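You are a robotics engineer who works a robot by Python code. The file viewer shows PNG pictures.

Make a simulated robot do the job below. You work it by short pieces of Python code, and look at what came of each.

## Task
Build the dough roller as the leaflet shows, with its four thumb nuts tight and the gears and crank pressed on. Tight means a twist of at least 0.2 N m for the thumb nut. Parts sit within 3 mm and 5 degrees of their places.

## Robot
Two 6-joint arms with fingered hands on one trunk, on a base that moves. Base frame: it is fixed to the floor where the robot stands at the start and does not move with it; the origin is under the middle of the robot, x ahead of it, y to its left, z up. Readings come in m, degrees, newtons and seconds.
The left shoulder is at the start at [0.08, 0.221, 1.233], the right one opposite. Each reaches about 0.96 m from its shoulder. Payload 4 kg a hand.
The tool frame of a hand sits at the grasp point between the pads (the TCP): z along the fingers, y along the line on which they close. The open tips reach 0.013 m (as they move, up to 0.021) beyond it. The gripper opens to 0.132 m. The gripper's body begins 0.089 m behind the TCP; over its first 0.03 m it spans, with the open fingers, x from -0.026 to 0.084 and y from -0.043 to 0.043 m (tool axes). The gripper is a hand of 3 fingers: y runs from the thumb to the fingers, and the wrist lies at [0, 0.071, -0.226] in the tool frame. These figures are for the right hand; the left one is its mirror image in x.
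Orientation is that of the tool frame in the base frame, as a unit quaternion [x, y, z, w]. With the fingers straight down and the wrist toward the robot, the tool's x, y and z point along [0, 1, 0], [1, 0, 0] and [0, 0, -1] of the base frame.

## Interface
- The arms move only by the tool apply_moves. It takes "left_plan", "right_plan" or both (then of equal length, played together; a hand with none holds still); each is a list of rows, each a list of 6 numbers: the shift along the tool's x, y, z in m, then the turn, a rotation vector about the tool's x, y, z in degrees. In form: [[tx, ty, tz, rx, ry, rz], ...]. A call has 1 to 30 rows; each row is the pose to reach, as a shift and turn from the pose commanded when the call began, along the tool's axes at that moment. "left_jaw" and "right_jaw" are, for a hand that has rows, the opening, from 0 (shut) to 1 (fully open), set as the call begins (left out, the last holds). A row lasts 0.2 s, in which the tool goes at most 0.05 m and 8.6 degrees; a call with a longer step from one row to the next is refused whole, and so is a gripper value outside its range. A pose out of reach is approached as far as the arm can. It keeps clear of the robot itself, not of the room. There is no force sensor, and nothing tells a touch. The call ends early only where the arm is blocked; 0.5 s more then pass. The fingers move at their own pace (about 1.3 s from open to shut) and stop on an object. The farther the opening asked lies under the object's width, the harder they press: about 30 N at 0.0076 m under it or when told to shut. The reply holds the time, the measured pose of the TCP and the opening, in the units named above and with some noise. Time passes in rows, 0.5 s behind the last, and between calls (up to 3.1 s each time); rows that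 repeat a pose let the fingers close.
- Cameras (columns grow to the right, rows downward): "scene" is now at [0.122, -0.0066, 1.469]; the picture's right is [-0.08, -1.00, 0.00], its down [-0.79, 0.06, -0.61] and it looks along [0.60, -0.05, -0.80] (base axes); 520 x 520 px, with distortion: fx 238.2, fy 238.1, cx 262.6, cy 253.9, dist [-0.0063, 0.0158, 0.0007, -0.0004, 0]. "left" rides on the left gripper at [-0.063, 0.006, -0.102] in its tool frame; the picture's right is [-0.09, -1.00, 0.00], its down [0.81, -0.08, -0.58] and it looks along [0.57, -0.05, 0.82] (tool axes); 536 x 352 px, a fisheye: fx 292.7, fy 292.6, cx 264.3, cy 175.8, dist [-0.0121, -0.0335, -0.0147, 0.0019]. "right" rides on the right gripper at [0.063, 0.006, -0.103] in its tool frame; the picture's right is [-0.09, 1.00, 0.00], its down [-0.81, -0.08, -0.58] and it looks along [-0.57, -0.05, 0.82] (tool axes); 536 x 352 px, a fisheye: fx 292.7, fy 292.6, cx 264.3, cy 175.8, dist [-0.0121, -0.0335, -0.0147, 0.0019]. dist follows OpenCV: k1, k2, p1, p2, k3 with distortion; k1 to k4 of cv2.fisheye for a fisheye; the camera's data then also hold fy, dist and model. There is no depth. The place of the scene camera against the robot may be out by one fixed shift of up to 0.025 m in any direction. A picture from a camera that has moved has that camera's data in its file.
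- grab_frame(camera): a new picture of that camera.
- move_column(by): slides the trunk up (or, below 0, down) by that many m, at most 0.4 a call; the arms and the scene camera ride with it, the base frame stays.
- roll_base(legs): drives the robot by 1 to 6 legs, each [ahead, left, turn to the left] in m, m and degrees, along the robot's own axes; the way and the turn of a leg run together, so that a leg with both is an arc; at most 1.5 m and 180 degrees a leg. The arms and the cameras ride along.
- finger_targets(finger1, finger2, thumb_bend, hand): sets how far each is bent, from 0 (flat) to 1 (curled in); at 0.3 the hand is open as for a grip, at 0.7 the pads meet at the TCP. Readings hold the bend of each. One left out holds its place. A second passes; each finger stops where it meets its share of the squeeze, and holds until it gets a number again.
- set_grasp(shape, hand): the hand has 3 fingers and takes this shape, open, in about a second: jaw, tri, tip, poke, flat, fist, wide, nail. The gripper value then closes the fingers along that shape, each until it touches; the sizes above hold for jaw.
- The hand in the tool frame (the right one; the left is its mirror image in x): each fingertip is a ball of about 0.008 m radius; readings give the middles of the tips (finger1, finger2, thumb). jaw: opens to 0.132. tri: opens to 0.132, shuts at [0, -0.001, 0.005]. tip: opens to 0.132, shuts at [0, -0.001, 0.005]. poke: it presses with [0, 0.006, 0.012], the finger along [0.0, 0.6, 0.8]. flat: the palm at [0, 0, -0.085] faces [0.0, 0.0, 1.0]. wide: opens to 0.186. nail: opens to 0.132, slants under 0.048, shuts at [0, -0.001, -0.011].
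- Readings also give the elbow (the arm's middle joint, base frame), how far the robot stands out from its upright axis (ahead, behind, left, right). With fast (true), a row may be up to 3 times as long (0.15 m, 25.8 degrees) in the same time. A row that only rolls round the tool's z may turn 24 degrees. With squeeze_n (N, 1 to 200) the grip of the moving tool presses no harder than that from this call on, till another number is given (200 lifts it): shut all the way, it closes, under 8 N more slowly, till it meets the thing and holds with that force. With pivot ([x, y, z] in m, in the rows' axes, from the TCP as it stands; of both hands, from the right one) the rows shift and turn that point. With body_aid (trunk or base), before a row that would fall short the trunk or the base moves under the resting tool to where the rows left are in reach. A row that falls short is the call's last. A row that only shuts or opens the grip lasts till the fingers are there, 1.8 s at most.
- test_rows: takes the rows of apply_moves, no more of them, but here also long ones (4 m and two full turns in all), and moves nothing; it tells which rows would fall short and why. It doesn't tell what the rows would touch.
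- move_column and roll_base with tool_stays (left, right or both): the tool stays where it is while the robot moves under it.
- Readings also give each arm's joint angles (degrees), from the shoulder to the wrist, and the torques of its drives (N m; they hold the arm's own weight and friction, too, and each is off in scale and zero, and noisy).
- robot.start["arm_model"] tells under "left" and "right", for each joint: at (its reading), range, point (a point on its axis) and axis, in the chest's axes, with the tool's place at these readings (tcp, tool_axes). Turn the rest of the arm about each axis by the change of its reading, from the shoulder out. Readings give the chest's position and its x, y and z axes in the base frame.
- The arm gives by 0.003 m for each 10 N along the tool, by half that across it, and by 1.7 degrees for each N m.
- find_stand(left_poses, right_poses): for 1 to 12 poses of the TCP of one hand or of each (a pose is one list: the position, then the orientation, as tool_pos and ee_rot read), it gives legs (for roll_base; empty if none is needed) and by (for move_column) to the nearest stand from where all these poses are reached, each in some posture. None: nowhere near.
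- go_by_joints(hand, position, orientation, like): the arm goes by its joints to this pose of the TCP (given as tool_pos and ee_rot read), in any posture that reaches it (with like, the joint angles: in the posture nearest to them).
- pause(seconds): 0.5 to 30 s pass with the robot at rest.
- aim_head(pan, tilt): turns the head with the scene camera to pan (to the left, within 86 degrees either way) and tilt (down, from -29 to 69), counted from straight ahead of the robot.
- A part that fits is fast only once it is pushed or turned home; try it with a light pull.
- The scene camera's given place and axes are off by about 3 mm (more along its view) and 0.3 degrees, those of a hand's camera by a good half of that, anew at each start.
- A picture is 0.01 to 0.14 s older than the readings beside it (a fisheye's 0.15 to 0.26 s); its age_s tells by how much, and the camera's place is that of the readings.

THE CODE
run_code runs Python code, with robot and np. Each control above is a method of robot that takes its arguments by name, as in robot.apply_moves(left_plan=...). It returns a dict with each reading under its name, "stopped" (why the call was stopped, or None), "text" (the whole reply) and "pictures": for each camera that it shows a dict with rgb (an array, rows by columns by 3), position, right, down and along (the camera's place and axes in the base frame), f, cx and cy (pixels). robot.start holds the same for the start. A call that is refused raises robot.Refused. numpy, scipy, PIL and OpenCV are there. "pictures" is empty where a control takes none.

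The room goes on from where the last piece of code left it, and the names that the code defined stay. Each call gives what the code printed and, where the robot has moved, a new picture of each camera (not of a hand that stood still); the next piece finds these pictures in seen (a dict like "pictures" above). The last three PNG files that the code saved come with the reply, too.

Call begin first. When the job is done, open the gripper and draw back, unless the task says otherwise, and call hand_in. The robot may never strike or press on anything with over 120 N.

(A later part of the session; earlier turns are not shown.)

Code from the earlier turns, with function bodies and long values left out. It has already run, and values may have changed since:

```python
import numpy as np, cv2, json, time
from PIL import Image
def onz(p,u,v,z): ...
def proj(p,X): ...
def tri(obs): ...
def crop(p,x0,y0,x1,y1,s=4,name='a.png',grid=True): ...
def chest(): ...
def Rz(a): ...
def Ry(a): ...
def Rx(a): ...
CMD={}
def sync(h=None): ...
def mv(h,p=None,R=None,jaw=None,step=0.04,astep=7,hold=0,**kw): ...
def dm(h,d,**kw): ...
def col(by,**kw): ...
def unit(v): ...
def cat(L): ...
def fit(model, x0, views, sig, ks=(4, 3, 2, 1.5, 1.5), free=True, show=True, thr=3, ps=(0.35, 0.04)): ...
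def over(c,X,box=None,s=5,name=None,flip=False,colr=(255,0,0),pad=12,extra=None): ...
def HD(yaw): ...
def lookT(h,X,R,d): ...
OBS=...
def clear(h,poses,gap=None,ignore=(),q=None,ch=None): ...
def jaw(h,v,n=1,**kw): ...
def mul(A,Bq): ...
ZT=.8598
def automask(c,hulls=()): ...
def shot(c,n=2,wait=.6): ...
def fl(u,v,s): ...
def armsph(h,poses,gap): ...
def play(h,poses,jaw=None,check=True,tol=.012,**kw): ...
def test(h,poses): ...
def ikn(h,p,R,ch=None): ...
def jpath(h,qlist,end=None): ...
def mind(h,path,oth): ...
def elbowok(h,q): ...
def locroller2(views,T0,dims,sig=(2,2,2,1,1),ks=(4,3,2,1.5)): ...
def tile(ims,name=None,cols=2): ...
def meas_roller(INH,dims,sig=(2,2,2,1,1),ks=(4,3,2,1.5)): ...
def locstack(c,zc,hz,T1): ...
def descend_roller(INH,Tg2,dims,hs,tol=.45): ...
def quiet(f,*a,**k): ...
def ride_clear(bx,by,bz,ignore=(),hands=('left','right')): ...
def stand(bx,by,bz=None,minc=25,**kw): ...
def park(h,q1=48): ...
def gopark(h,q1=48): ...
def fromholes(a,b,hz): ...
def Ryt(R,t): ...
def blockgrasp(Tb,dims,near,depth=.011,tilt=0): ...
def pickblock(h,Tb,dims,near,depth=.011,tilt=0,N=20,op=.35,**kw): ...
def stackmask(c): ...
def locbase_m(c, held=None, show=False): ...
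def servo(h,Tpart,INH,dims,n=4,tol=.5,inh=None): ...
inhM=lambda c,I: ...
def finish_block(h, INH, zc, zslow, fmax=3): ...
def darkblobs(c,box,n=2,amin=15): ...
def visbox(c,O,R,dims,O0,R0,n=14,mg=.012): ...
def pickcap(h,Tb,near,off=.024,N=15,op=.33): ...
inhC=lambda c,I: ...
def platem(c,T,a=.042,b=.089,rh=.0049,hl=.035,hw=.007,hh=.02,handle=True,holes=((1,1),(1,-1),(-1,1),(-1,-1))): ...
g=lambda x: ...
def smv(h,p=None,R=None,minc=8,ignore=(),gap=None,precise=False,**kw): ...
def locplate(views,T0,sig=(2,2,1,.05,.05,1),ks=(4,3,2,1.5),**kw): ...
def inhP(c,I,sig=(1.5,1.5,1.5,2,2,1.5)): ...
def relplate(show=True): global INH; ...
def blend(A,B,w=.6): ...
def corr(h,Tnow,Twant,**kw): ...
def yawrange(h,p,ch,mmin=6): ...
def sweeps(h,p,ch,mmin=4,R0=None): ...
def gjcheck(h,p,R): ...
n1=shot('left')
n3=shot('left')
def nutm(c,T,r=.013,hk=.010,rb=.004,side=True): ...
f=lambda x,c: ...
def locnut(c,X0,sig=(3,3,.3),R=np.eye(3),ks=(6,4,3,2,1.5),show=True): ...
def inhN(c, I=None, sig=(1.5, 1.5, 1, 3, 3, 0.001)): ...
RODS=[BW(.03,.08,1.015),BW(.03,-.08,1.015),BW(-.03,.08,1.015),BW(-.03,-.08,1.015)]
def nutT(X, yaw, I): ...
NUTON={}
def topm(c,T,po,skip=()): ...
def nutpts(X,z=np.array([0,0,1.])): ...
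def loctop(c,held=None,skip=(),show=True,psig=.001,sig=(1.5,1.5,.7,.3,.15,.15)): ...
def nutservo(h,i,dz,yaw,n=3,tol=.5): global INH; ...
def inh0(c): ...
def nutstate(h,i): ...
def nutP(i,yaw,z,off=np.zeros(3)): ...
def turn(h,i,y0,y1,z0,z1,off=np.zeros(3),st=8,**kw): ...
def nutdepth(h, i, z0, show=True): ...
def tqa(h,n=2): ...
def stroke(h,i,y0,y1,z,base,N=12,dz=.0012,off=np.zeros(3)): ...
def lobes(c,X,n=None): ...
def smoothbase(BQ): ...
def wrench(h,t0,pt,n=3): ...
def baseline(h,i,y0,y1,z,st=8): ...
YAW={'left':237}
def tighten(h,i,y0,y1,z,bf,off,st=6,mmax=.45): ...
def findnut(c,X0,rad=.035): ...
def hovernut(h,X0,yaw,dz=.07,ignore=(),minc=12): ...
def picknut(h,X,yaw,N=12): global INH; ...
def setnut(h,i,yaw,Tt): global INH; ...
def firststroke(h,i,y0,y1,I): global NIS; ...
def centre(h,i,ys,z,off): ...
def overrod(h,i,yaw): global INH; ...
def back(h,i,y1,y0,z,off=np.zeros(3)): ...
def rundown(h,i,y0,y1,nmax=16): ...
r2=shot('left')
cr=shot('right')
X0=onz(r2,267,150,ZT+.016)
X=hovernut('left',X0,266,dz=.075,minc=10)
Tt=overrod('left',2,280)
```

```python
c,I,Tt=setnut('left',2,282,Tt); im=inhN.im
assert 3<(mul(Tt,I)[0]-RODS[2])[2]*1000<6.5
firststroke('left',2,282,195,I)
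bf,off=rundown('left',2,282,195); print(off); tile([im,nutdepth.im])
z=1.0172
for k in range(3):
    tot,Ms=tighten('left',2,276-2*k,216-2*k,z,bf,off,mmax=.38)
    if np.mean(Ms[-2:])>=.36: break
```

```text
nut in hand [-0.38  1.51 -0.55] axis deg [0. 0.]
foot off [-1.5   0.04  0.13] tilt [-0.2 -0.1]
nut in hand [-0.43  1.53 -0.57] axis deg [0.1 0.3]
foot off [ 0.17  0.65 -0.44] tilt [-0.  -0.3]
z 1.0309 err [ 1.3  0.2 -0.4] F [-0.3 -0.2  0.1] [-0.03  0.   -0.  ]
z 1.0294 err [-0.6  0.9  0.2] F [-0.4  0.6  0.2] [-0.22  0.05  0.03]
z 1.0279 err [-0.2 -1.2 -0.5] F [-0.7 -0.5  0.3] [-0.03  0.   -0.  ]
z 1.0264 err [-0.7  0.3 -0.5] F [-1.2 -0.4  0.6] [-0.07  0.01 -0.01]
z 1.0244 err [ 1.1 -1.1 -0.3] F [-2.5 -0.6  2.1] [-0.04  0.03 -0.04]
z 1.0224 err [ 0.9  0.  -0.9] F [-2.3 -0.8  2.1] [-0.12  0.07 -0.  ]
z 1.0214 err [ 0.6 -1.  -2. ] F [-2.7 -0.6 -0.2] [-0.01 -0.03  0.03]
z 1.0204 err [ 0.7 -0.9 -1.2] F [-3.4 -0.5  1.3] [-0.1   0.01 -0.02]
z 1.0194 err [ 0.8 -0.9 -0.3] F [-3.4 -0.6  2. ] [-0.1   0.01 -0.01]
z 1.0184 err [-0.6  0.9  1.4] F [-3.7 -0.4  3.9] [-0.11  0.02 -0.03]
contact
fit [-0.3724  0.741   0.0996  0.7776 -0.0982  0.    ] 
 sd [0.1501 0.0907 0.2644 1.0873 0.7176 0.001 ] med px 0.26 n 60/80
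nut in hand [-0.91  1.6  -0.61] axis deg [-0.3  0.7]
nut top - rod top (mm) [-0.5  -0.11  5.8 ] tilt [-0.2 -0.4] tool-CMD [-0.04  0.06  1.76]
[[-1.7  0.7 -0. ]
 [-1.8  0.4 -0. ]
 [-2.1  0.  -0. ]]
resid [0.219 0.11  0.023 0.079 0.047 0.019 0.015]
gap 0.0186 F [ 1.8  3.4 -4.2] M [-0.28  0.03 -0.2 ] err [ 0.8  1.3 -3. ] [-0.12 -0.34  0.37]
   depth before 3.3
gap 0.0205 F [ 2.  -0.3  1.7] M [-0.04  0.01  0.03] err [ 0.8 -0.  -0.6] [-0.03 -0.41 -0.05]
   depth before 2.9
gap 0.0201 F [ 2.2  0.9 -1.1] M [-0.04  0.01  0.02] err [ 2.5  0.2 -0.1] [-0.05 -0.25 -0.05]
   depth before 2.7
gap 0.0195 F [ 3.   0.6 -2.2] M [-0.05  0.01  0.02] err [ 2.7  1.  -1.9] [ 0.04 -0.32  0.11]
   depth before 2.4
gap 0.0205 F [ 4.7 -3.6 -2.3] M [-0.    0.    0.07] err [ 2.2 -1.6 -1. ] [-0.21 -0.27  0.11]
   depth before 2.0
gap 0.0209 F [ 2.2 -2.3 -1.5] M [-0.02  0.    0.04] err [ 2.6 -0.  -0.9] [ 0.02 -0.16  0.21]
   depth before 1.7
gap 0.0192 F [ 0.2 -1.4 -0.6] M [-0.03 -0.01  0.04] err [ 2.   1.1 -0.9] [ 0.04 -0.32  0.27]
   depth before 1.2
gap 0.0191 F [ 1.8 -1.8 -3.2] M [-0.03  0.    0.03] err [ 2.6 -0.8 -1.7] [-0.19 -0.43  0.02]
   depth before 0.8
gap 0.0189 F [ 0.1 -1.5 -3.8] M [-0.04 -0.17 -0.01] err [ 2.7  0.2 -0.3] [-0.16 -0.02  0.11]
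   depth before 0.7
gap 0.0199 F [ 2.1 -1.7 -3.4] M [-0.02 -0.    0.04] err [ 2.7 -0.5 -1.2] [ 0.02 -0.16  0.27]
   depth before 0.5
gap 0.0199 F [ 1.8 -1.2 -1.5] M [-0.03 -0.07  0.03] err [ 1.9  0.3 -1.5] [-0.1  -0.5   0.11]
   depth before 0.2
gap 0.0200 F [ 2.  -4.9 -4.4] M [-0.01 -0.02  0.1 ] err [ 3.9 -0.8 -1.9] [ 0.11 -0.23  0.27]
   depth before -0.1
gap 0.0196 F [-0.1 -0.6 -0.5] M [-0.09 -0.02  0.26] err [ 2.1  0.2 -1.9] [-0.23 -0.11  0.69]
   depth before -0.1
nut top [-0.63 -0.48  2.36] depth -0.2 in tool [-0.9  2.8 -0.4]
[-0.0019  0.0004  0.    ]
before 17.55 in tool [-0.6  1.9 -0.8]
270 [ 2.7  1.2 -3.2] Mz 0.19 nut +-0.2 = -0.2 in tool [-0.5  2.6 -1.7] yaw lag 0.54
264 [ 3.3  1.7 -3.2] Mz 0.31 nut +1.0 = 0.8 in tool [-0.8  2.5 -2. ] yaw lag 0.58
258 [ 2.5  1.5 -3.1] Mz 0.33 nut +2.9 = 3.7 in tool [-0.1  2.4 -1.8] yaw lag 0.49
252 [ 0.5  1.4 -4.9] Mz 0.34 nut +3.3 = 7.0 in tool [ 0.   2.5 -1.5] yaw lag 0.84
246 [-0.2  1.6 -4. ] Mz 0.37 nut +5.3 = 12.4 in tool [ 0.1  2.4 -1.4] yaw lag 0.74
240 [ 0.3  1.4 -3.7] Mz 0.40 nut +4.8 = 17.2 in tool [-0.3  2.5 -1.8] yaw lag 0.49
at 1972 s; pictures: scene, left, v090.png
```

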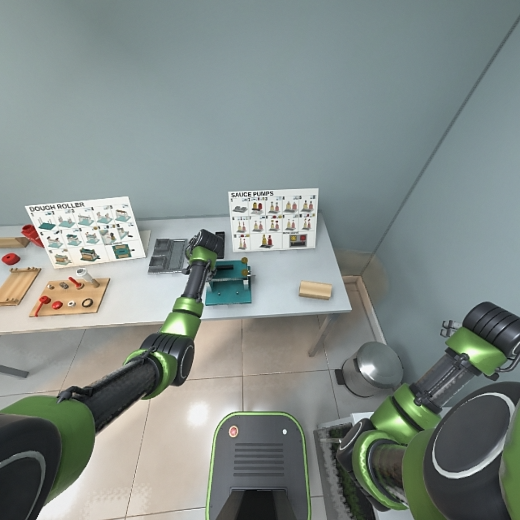

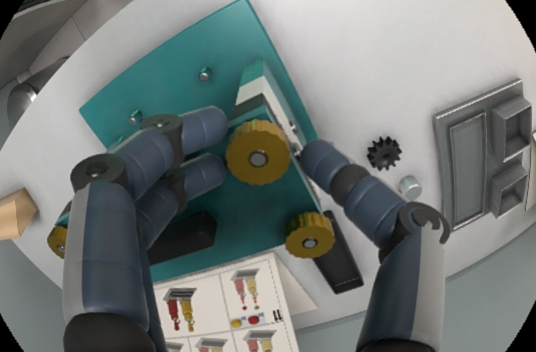

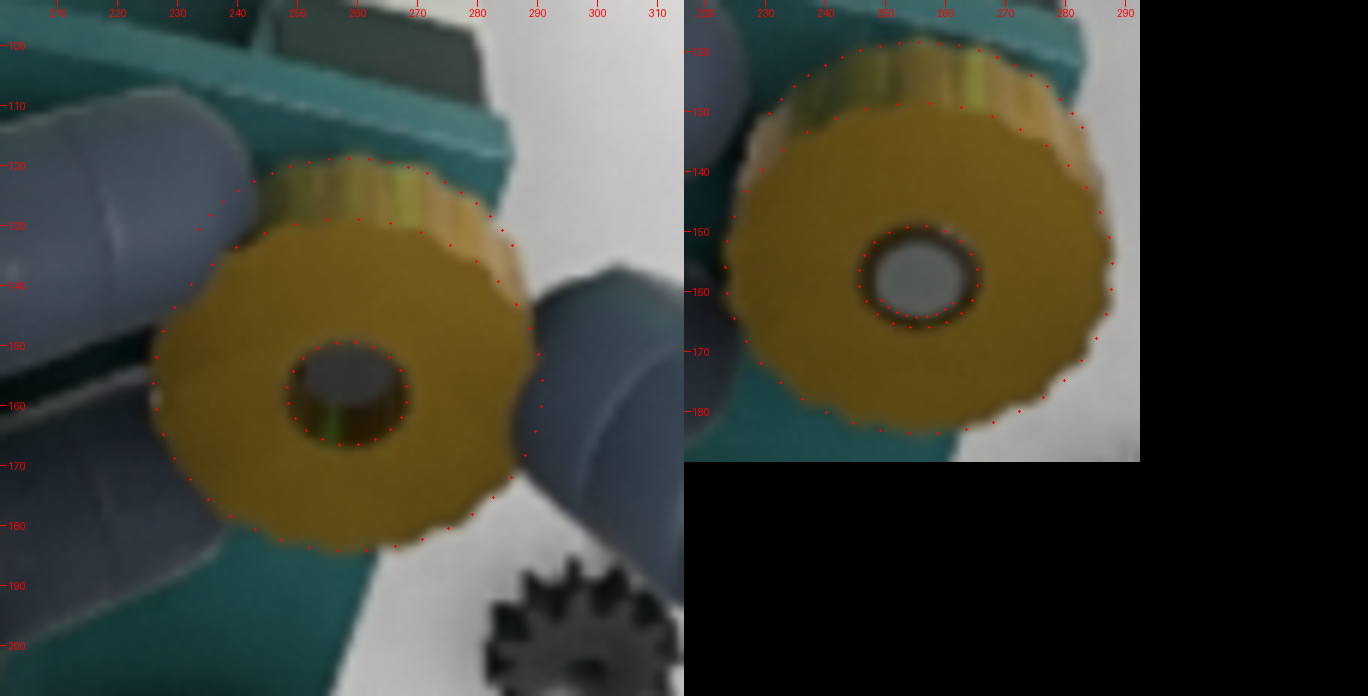

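```python
NUTON[2]=1.0165; OBS['nut2']=(tuple(RODS[2][:2]),0,(.0135,.0135),1.0165)
def recheck(h,i,y0,y1):
    z=1.0174
    dm(h,[0,0,.035],step=.015); sync(h); smv(h,*nutP(i,y1,z+.035),minc=10); mv(h,*nutP(i,y1,z+.01),step=.015); YAW[h]=y1
    c=shot(h); Tt=loctop(c,None,show=False); off=np.r_[(c['T'][0]-Tt[0])[:2],0]; CMD[h]=c['T']
    mv(h,*nutP(i,y1,z,off),step=.005); off=centre(h,i,[y1,(y0+y1)/2,y0],z,off)
    bf=baseline(h,i,y0-3,y1,z,5)
    return tighten(h,i,y0,y1,z,bf,off,mmax=.36)
recheck('left',0,262,226); recheck('left',3,232,196); recheck('left',1,236,200)
```

```text
[[ 0.1 -0.6 -0. ]
 [-1.  -0.8  0. ]
 [-1.1 -0.9  0. ]]
resid [0.101 0.437 0.024 0.206 0.031 0.026 0.002]
before 5.18 in tool [-0.4  2.1  0.9]
256 [-0.6  2.3 -0.9] Mz 0.26 nut +0.1 = 0.1 in tool [-0.1  2.4 -0.5] yaw lag 0.71
250 [ 1.2  1.8 -0.6] Mz 0.30 nut +0.3 = 0.4 in tool [-0.4  2.5  0.2] yaw lag 0.53
244 [ 4.9  0.3 -0.7] Mz 0.15 nut +-0.4 = 0.1 in tool [-2.   2.   0.1] yaw lag 0.32
238 [ 7.9  0.3 -2.8] Mz 0.33 nut +0.4 = 0.4 in tool [-3.   1.9 -0. ] yaw lag 0.43
232 [ 9.2 -2.8 -2.6] Mz 0.46 nut +-0.1 = 0.3 in tool [-4.   2.1 -0. ] yaw lag 0.73
[[-0.3  1.1  0. ]
 [-1.1  1.3  0. ]
 [-1.4  1.2  0. ]]
resid [0.333 0.052 0.027 0.021 0.069 0.017 0.012]
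before 3.6 in tool [-0.5  2.   1.8]
226 [ 1.8 -2.1 -1.7] Mz 0.01 nut +-0.1 = -0.1 in tool [-0.8  2.2  1.2] yaw lag 0.12
220 [ 1.8 -2.  -1. ] Mz 0.18 nut +-0.0 = -0.1 in tool [-0.4  2.1  1.3] yaw lag 0.11
214 [ 0.2 -0.8 -0.6] Mz 0.28 nut +0.0 = -0.1 in tool [-0.8  2.1  1. ] yaw lag 0.34
208 [-1.6  0.1 -0.3] Mz 0.21 nut +0.0 = -0.1 in tool [-0.3  2.2  0.9] yaw lag 0.28
202 [-0.6  0.4 -1.1] Mz 0.23 nut +1.4 = 1.3 in tool [0.1 2.2 1.2] yaw lag 0.61
196 [ 0.5 -1.2 -0.9] Mz 0.57 nut +5.4 = 6.7 in tool [0.2 2.1 1.3] yaw lag 0.62
[[ 0.1  0.2 -0. ]
 [-1.2  0.6 -0. ]
 [-1.   1.1 -0. ]]
resid [0.151 0.17  0.025 0.039 0.007 0.007 0.008]
before 8.4 in tool [0.4 1.5 1.6]
230 [ 0.5  2.7 -2.4] Mz 0.07 nut +-0.4 = -0.4 in tool [0.6 1.9 0.9] yaw lag 0.34
224 [ 1.2  3.  -2.6] Mz 0.23 nut +0.4 = 0.1 in tool [1.3 1.8 0.7] yaw lag 0.48
218 [ 0.8  2.6 -2.5] Mz 0.37 nut +0.2 = 0.2 in tool [0.9 1.9 0.8] yaw lag 0.65
212 [ 0.9  2.3 -1. ] Mz 0.42 nut +4.2 = 4.5 in tool [0.7 1.8 0.8] yaw lag 0.64
at 2057 s; pictures: scene, left
```

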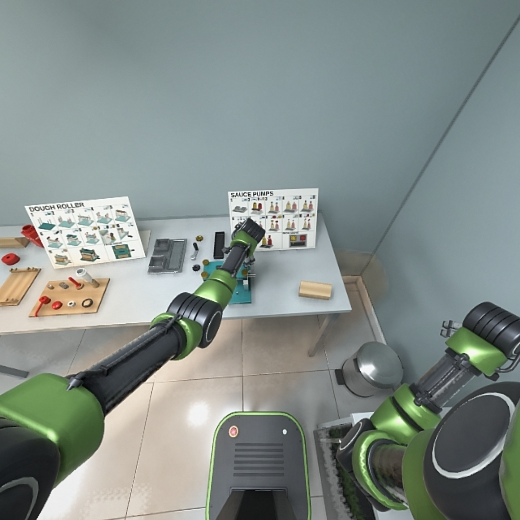

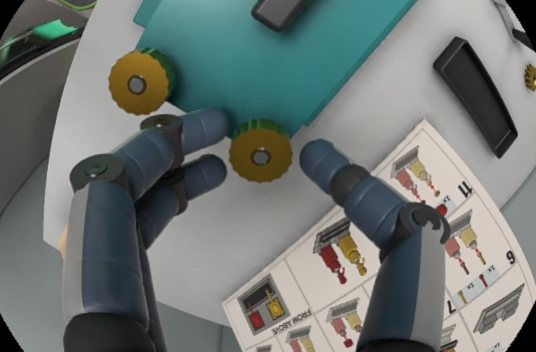

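```python
dm('left',[0,0,.05],step=.02); jaw('left',.7); smv('left',[.44,-.47,1.14],HD(225),minc=15)
stand(.12,-.62,1.50)
GB0=np.array([.65,-.42,.872]); GV=[]
for R,d in ((HD(250),.15),(HD(205),.16),(Ry(-30)@HD(265),.17)):
    p,R=lookT('left',GB0,R,d); print(p,clear('left',[(p,R)]),ikn('left',p,R)[1])
```

```text
ride [(113, 'nut2'), (181, 'ramp2')]
base [0.1168, -0.6146, -0.1] [0.1172, -0.614, 1.5748] [1.0, -0.0043, -0.0009] [0.63, 0.29, 0.33, 0.624]
[ 0.6287 -0.4154  0.8912] [(-9, 'stand'), (18, 'table'), (21, 'nut0')] 27.161715832088163
[ 0.6352 -0.3967  0.8994] [(6, 'crank'), (6, 'stand'), (27, 'table')] 26.21723447271563
[ 0.6033 -0.4212  0.8862] [(0, 'nut2'), (5, 'nut0'), (6, 'table')] 25.171090939435828
at 2066 s; pictures: scene, right, left
```

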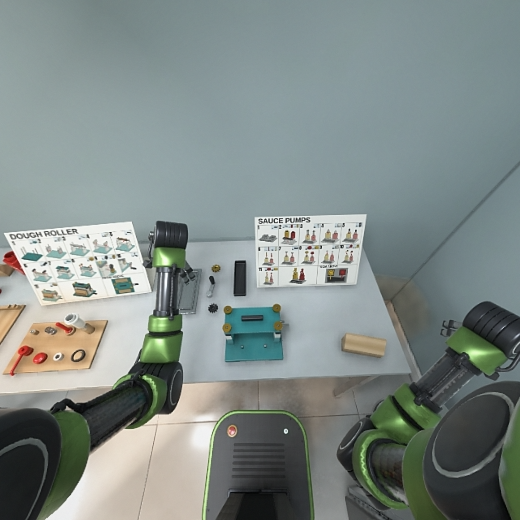

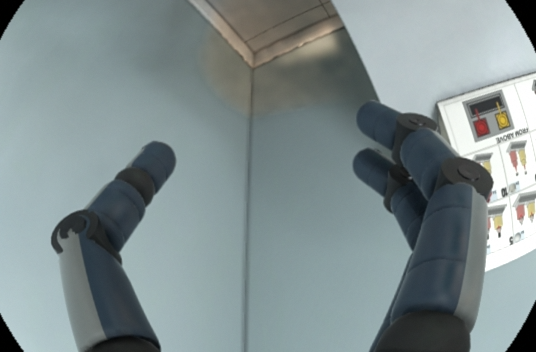

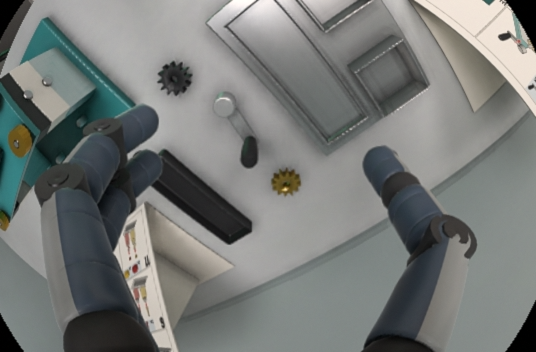

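```python
c=shot('left'); GV=[c]
GB0=onz(c,175,78,ZT+.01); GR0=onz(c,286,182,ZT+.01); CH0=onz(c,225,105,ZT+.025); print(GB0,GR0,CH0)
OBS['crank']=((.735,-.41),0,(.055,.02),.935)
jaw('left',.45)
for X,R,d in ((GB0,HD(215),.20),(GB0,Ry(-25)@HD(250),.21),(CH0+[.03,0,0],Rx(-20)@HD(200),.24),(GR0,HD(240),.21),(GR0,Rx(-20)@HD(200),.22)):
    p,R=lookT('left',X,R,d); print(p,clear('left',[(p,R)]),ikn('left',p,R)[1])
```

```text
[ 0.6421 -0.436   0.8698] [ 0.8278 -0.425   0.8698] [ 0.6985 -0.4103  0.8848]
[ 0.6086 -0.3981  0.9299] [(19, 'stand'), (28, 'crank'), (51, 'nut0')] 35.90452819551871
[ 0.5636 -0.4228  0.9085] [(12, 'roller2'), (13, 'nut0'), (13, 'roller')] 13.13242729508272
[ 0.696  -0.3164  0.9494] [(27, 'stand'), (47, 'crank'), (73, 'table')] 0.07418684929712072
[ 0.7761 -0.4024  0.9381] [(-9, 'crank'), (25, 'stand'), (65, 'table')] 37.25650106590558
[ 0.8002 -0.3465  0.9226] [(1, 'stand'), (11, 'crank'), (46, 'table')] 3.898859869911888
at 2068 s; pictures: scene, left
```

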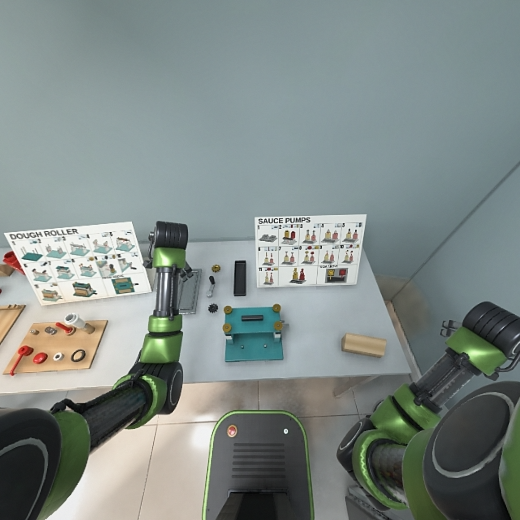

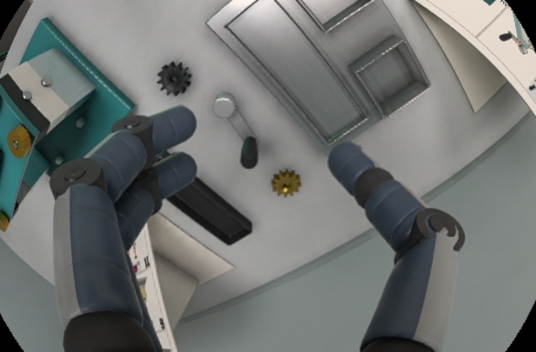

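```python
def via(h,p,R,zs=1.0,minc=15):
    p=np.array(p,float)
    try: smv(h,p,R,minc=minc); return
    except Exception as e:
        if 'too close' not in str(e): raise
    smv(h,np.r_[CMD[h][0][:2],max(zs,CMD[h][0][2])],minc=min(minc,8)); smv(h,np.r_[p[:2],max(zs,p[2])],R,minc=minc); smv(h,p,R,minc=minc)
for p,R in (([.82,-.42,.96],HD(225)),([.74,-.37,.965],Rx(-12)@HD(215)),([.64,-.43,.935],HD(212)),([.59,-.40,.94],Ry(-22)@HD(240))):
    print(clear('left',[(np.array(p),R)]),ikn('left',np.array(p),R)[1])
    via('left',p,R); GV.append(shot('left'))
def cr_at(c,X,w=40,s=6):
    u,v=proj(c,np.array([X]))[0]; u=int(np.clip(u,w,536-w));v=int(np.clip(v,w,352-w)); 
    d=dict(c); d['rgb']=(255*(c['rgb']/255.)**.6).astype(np.uint8); return crop(d,u-w,v-w,u+w,v+w,s,None)
tile([cr_at(GV[1],GR0,38,8),cr_at(GV[2],GR0,38,8),cr_at(GV[4],GR0,38,8),cr_at(GV[2],GB0,38,8),cr_at(GV[3],GB0,38,8),cr_at(GV[4],GB0,38,8)],cols=3)
tile([Image.fromarray(c['rgb']).resize((965,634),Image.LANCZOS) for c in GV[1:]])
```

```text
[(14, 'crank'), (57, 'stand'), (76, 'tray')] 45.70653116073228
Traceback (most recent call last):
  File "code181", line 9, in <module>
    via('left',p,R); GV.append(shot('left'))
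    ~~~^^^^^^^^^^^^
  File "code181", line 6, in via
    smv(h,np.r_[CMD[h][0][:2],max(zs,CMD[h][0][2])],minc=min(minc,8)); smv(h,np.r_[p[:2],max(zs,p[2])],R,minc=minc); smv(h,p,R,minc=minc)
                                                                                                                     ~~~^^^^^^^^^^^^^^^^^
  File "code118", line 6, in smv
    if c[0][0]<minc: raise Exception('too close %s'%c)
                     ^^^^^^^^^^^^^^^^^^^^^^^^^^^^^^^^^
Exception: too close [(14, 'crank'), (57, 'stand'), (76, 'tray')]
at 2070 s; pictures: scene, left
```

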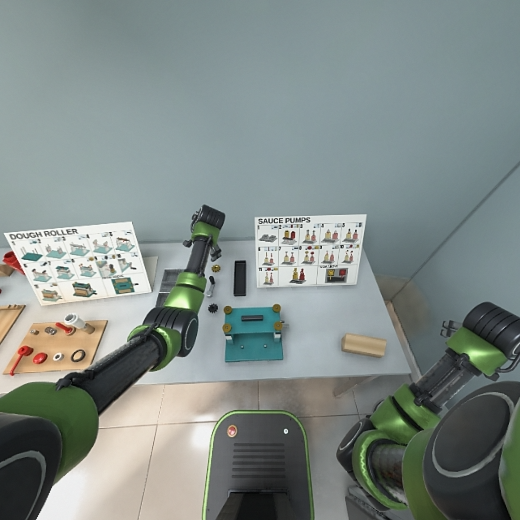

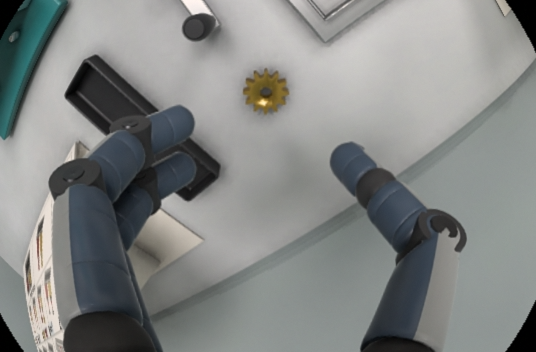

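```python
GV.append(shot('left')); print(tri([(GV[0],249.5,161),(GV[1],196,27)]))
def cr_at(c,X,w=40,s=6):
    u,v=proj(c,np.array([X]))[0]; u=int(np.clip(u,w,536-w));v=int(np.clip(v,w,352-w)); 
    d=dict(c); d['rgb']=(255*(c['rgb']/255.)**.6).astype(np.uint8); return crop(d,u-w,v-w,u+w,v+w,s,None)
for p,R in (([.74,-.37,.975],Rx(-12)@HD(215)),([.64,-.43,.945],HD(212)),([.59,-.40,.945],Ry(-22)@HD(240))):
    cc=clear('left',[(np.array(p),R)]); print(cc,ikn('left',np.array(p),R)[1])
    via('left',p,R,minc=12); GV.append(shot('left'))
tile([cr_at(GV[1],GR0,38,8),cr_at(GV[2],GR0,38,8),cr_at(GV[4],GR0,38,8),cr_at(GV[2],GB0,38,8),cr_at(GV[3],GB0,38,8),cr_at(GV[4],GB0,38,8)],cols=3)
tile([Image.fromarray(c['rgb']).resize((965,634),Image.LANCZOS) for c in GV[1:]])
```

```text
(array([ 0.7558, -0.4237,  0.9104]), [array([-0.3,  0.1]), array([ 0.5, -0.2])])
[(30, 'crank'), (53, 'stand'), (98, 'table')] 27.07425814724627
[(1, 'crank'), (23, 'nut0'), (28, 'stackL')] 35.54644465859025
Traceback (most recent call last):
  File "code182", line 7, in <module>
    via('left',p,R,minc=12); GV.append(shot('left'))
    ~~~^^^^^^^^^^^^^^^^^^^^
  File "code181", line 6, in via
    smv(h,np.r_[CMD[h][0][:2],max(zs,CMD[h][0][2])],minc=min(minc,8)); smv(h,np.r_[p[:2],max(zs,p[2])],R,minc=minc); smv(h,p,R,minc=minc)
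                                                                                                                     ~~~^^^^^^^^^^^^^^^^^
  File "code118", line 6, in smv
    if c[0][0]<minc: raise Exception('too close %s'%c)
                     ^^^^^^^^^^^^^^^^^^^^^^^^^^^^^^^^^
Exception: too close [(1, 'crank'), (23, 'nut0'), (28, 'stackL')]
at 2074 s; pictures: scene, left
```

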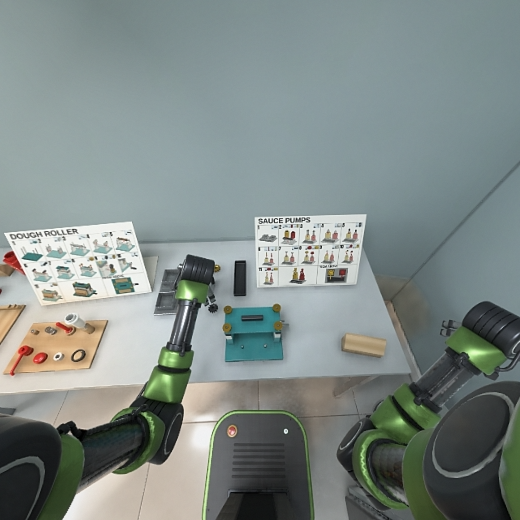

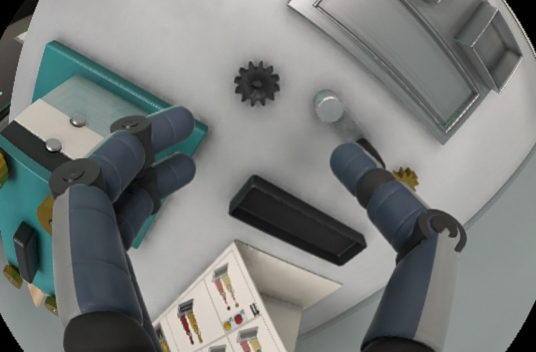

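```python
GV.append(shot('left'))
OBS['crank']=((.756,-.424),0,(.009,.009),.912); OBS['crankhub']=((.722,-.415),-13,(.037,.013),.886)
for p,R in (([.64,-.43,.925],HD(212)),([.59,-.40,.93],Ry(-22)@HD(240))):
    cc=clear('left',[(np.array(p),R)]); print(cc,ikn('left',np.array(p),R)[1])
    via('left',p,R,minc=12); GV.append(shot('left'))
tile([cr_at(GV[1],GR0,38,8),cr_at(GV[2],GR0,38,8),cr_at(n3,GR0,38,8),cr_at(GV[2],GB0,38,8),cr_at(GV[4],GB0,38,8),cr_at(GV[5],GB0,38,8)],cols=3)
tile([Image.fromarray(c['rgb']).resize((965,634),Image.LANCZOS) for c in (GV[2],GV[4],GV[5])])
```

```text
[(23, 'nut0'), (28, 'crankhub'), (28, 'stackL')] 37.03797458652872
[(26, 'stand'), (34, 'nut0'), (38, 'roller2')] 18.21095503787933
at 2079 s; pictures: scene, left, v091.png, v092.png
```

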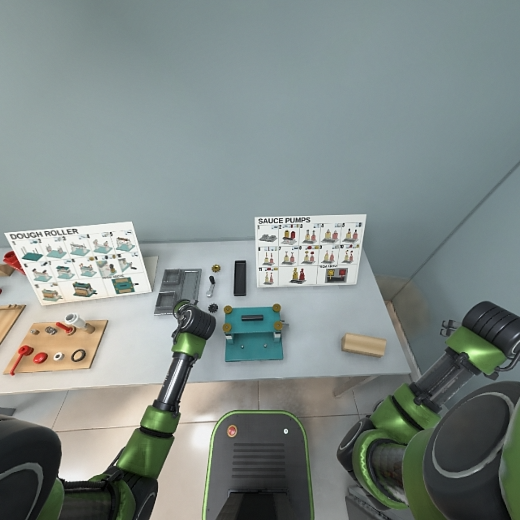

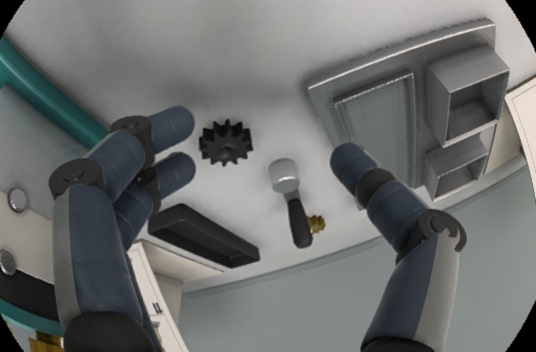

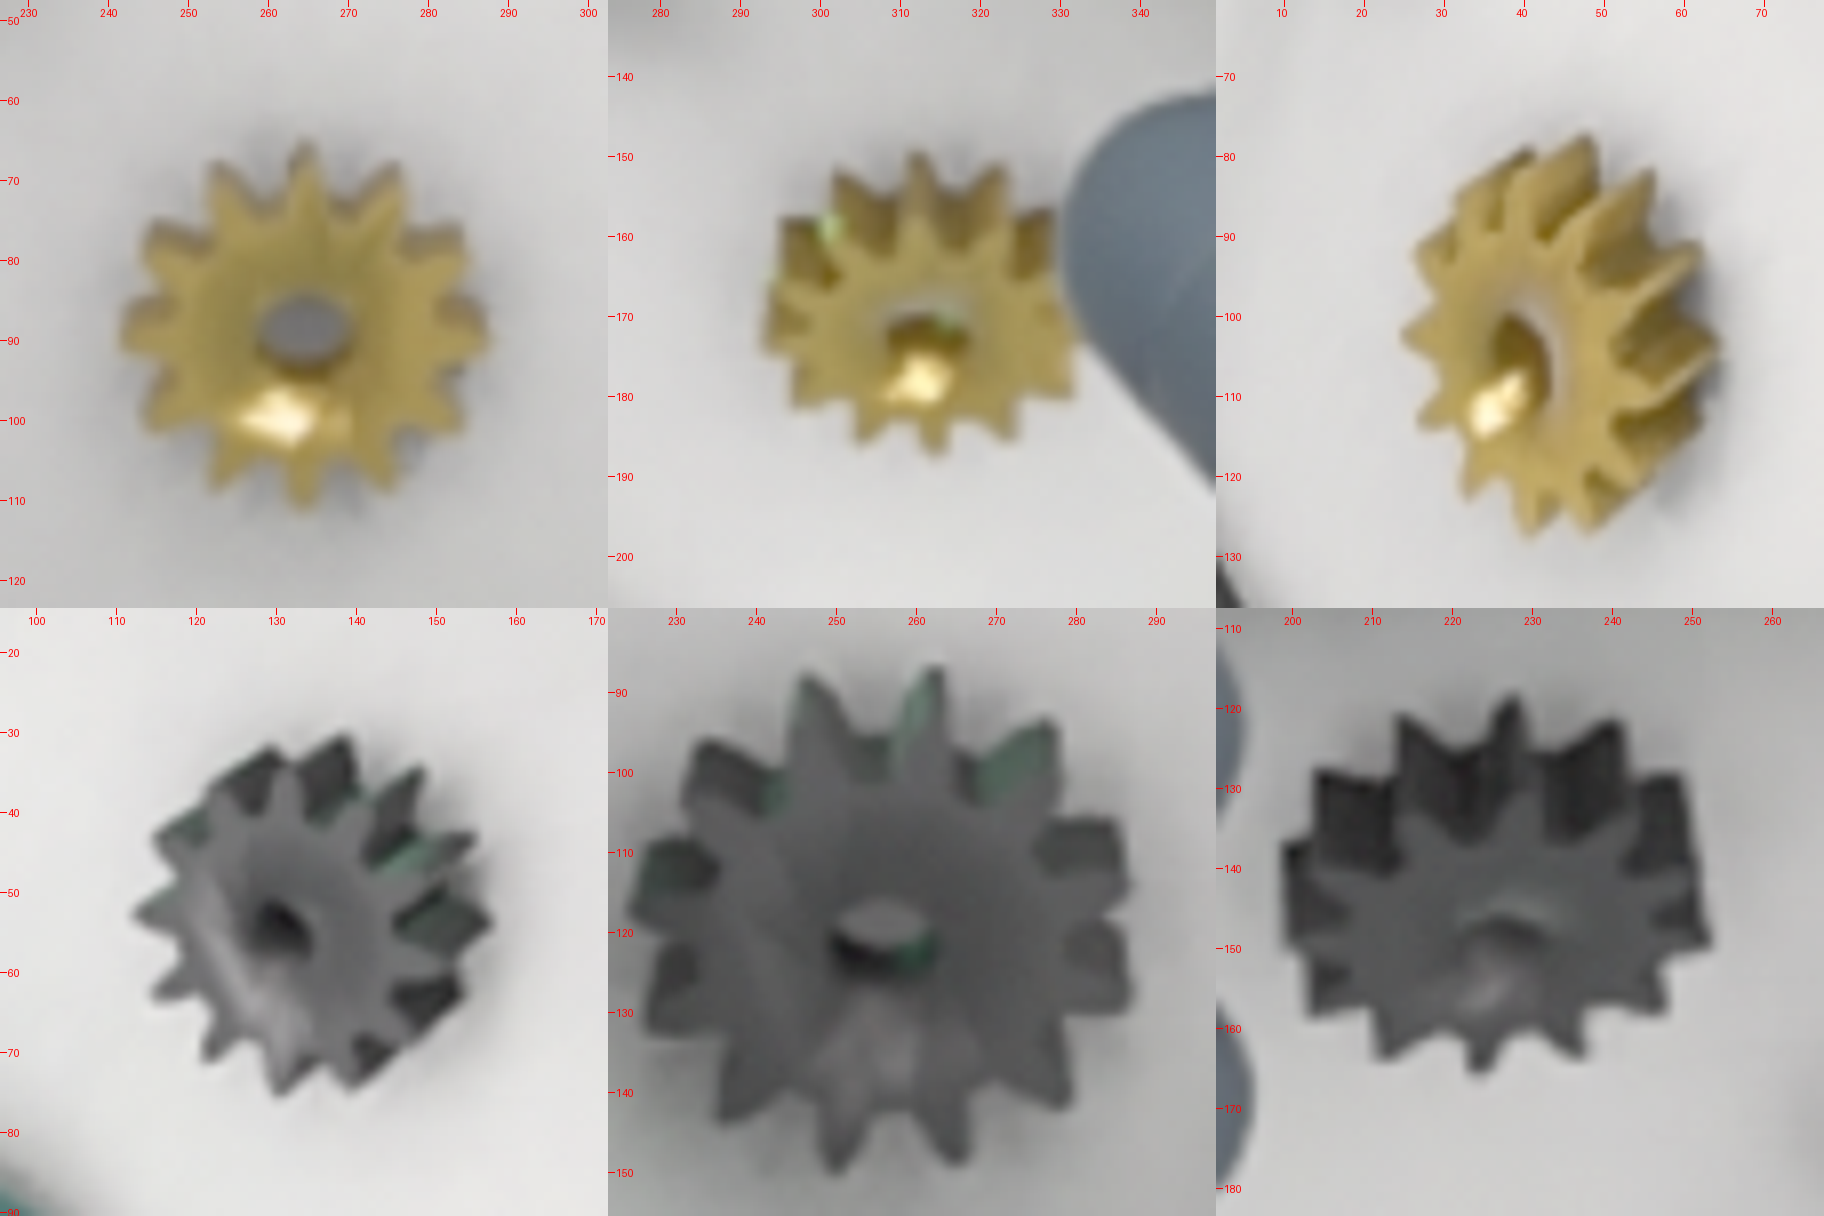

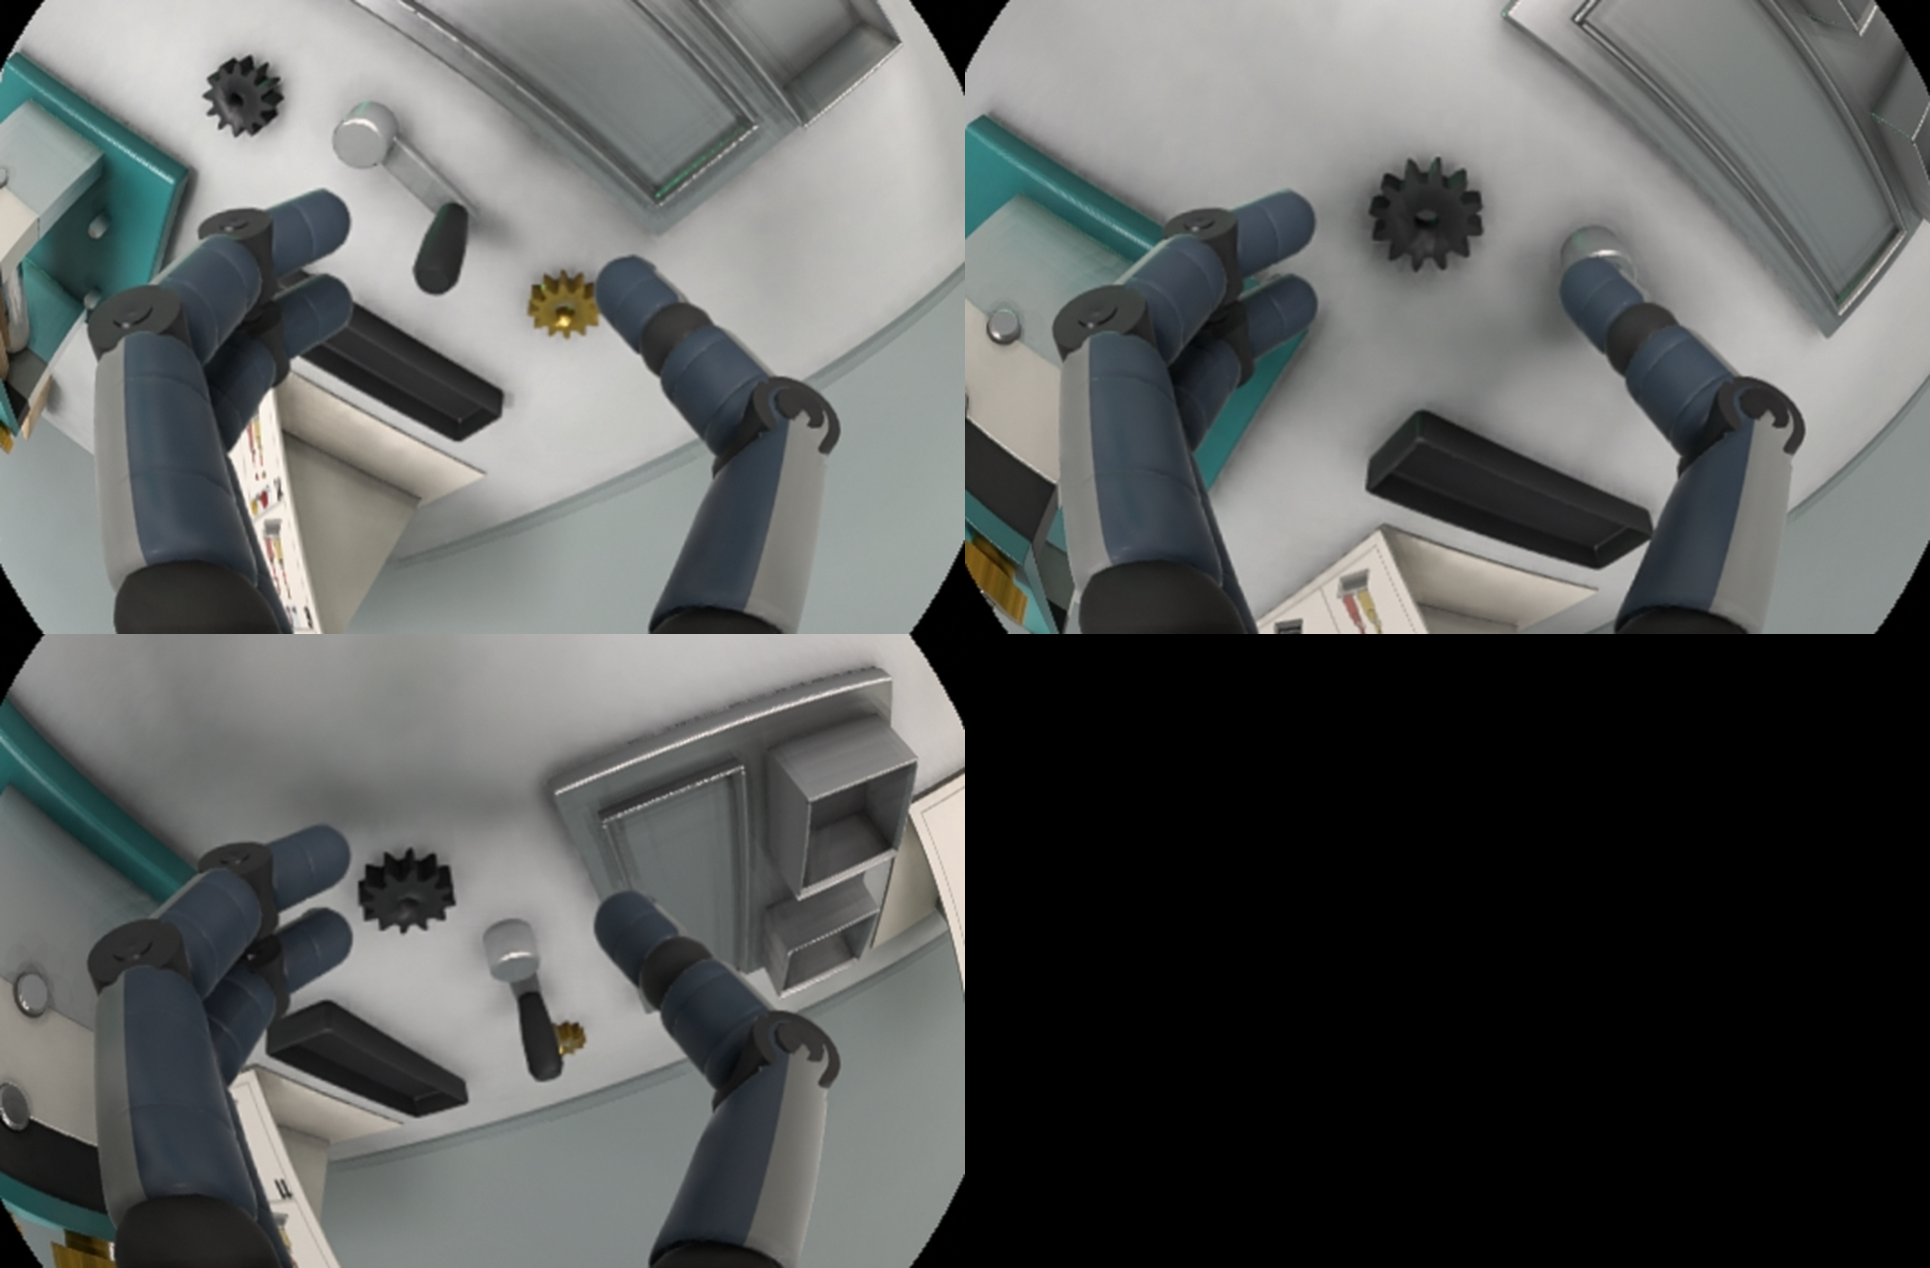

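```python
GP=dict(rt=.0198,rr=.0135,at=1.8,ar=8.5,t=.012,rm=.017,am=6.)
def gear2d(g,n=3):
    P=[];T=[];poly=[]
    for k in range(12):
        a0=30*k; v=[(g['rr'],-g['ar']),(g['rm'],-g['am']),(g['rt'],-g['at']),(g['rt'],g['at']),(g['rm'],g['am']),(g['rr'],g['ar']),(g['rr'],30-g['ar'])]
        v=np.array([[r*np.cos(np.radians(a0+a)),r*np.sin(np.radians(a0+a)),0] for r,a in v]); poly+=list(v[:-1])
        for j,(A,B) in enumerate(zip(v[:-1],v[1:])):
            for t in ([.5] if j in(2,5) else [.3,.7]): P.append(A+(B-A)*t); T.append(unit(B-A))
    return np.array(P),np.array(T),np.array(poly)
def gearvis(c,T,g):
    # T: centre of the face toward the camera, z out of that face
    O,R=T; P,Tn,poly=gear2d(g); keep=[]
    levels=np.linspace(0,1,7); polys=[proj(c,O+(poly-[0,0,g['t']*l])@R.T).astype(np.float32) for l in levels]
    for l in (0,1):
        a=proj(c,O+(P-[0,0,g['t']*l])@R.T)
        keep.append(np.array([max(cv2.pointPolygonTest(pl,(float(u),float(v)),True) for pl,ll in zip(polys,levels) if ll!=l)<.08 for u,v in a]))
    return keep
def gearm(c,T,g,keep,rb=None):
    O,R=T; P,Tn,_=gear2d(g); L=[((O+(P-[0,0,g['t']*l])@R.T)[k],(Tn@R.T)[k]) for l,k in zip((0,1),keep)]
    return cat(L)
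def gam(c,p=.6):
    d={k:v for k,v in c.items() if k!='fl'}; d['rgb']=(255*(c['rgb']/255.)**p).astype(np.uint8); return d
def phase0(c,X,g,R=np.eye(3)):
    im=cv2.GaussianBlur(c['rgb'][...,2].astype(np.float32),(0,0),.7); th=np.radians(np.arange(0,360,2.))
    v=R.T@(X-c['position']); far=(np.cos(th)*v[0]+np.sin(th)*v[1])>0
    a=proj(c,X+.017*np.stack([np.cos(th),np.sin(th),0*th],1)@R.T).astype(np.float32); s=-cv2.remap(im,a[None,:,0],a[None,:,1],cv2.INTER_LINEAR)[0]
    s=(s-s[far].mean())*far; return np.degrees(np.arctan2(s@np.sin(12*th),s@np.cos(12*th)))/12
def fitgear(views,X0,g0,freeg=True,sig=(2,2,1)):
    for c in views: automask(c)
    ph=phase0(views[0],X0,g0); ks=['rt','rr','at','ar','t','rm','am']; sc=np.array([1e-3,1e-3,1,1,1e-3,0,1])
    for it in range(2):
        T0=(X0,Rz(ph)); K={id(c['rgb']):gearvis(c,T0,g0) for c in views}
        G=lambda x: {k:g0[k]+x[4+i]*sc[i] for i,k in enumerate(ks)}
        f=lambda x,c: gearm(c,(X0+np.array(x[:3])*1e-3,Rz(ph+x[3])),G(x),K[id(c['rgb'])])
        x=fit(f,[0]*11,views,tuple(sig)+(4,)+((1,1,1,2,2,.001,2) if freeg else (.001,)*7),ks=(3,2,1.5,1.2),free=len(views)>1,show=it==1)
        X0=X0+x[:3]*1e-3; ph+=x[3]; g0=G(x)
    fitgear.ims=[over(gam(v),f(x,v)[0],None,8,pad=5) for v in fit.views]
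    return X0,ph,g0
Xb,e=tri([(GV[4],256,122),(GV[5],226,149),(GV[2],130.5,55)]); print(Xb,e)
Xb,phb,gb=fitgear([GV[4],GV[5],GV[2],GV[3]],np.r_[Xb[:2],ZT+.012],GP); print(Xb,Xb[2]-ZT,phb,gb); ims=fitgear.ims
Xr,e=tri([(GV[1],264.5,89.5),(GV[2],312.5,172.5)]); print(Xr,e)
Xr,phr,gr=fitgear([GV[1],GV[2],n3,n1],np.r_[Xr[:2],ZT+.012],GP); print(Xr,Xr[2]-ZT,phr,gr); ims+=fitgear.ims
tile(ims,cols=4)
```

```text
[ 0.6406 -0.4382  0.8721] [array([-0.2, -0.7]), array([ 0.2, -0. ]), array([-0. ,  0.5])]
fit [-0.0069  0.0042  0.04    0.0081 -0.0374 -0.0169  0.1427  0.1434  0.0311  0.     -0.1145] 
 sd [0.2306 0.2646 0.4402 0.1203 0.0919 0.1479 0.3111 0.5788 0.2125 0.001  0.3379] med px 0.13 n 378/383
[ 0.641  -0.4389  0.872 ] 0.012219926738679443 -4.86163818077973 {'rt': np.float64(0.019002707085811105), 'rr': np.float64(0.013668217561527288), 'at': np.float64(2.2657141464107005), 'ar': np.float64(9.562776952974584), 't': np.float64(0.011570533309331272), 'rm': np.float64(0.017), 'am': np.float64(5.257447023665236)}
[ 0.8291 -0.4269  0.8713] [array([0.3, 0.1]), array([-0.3, -0. ])]
fit [ 0.0231 -0.0321 -0.0446  0.0232 -0.0218  0.0286  0.1411 -0.0364  0.0258  0.     -0.06  ] 
 sd [0.2377 0.3643 0.4821 0.1533 0.1103 0.1913 0.3876 0.6896 0.225  0.001  0.4206] med px 0.14 n 354/372
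[ 0.8303 -0.4273  0.8716] 0.01180168507424273 -10.140316543263754 {'rt': np.float64(0.018993818321773288), 'rr': np.float64(0.013772235717380746), 'at': np.float64(2.2761656040156613), 'ar': np.float64(8.958977962376792), 't': np.float64(0.011730744934500088), 'rm': np.float64(0.017), 'am': np.float64(5.6015039258210875)}
at 2079 s; pictures: v093.png
```

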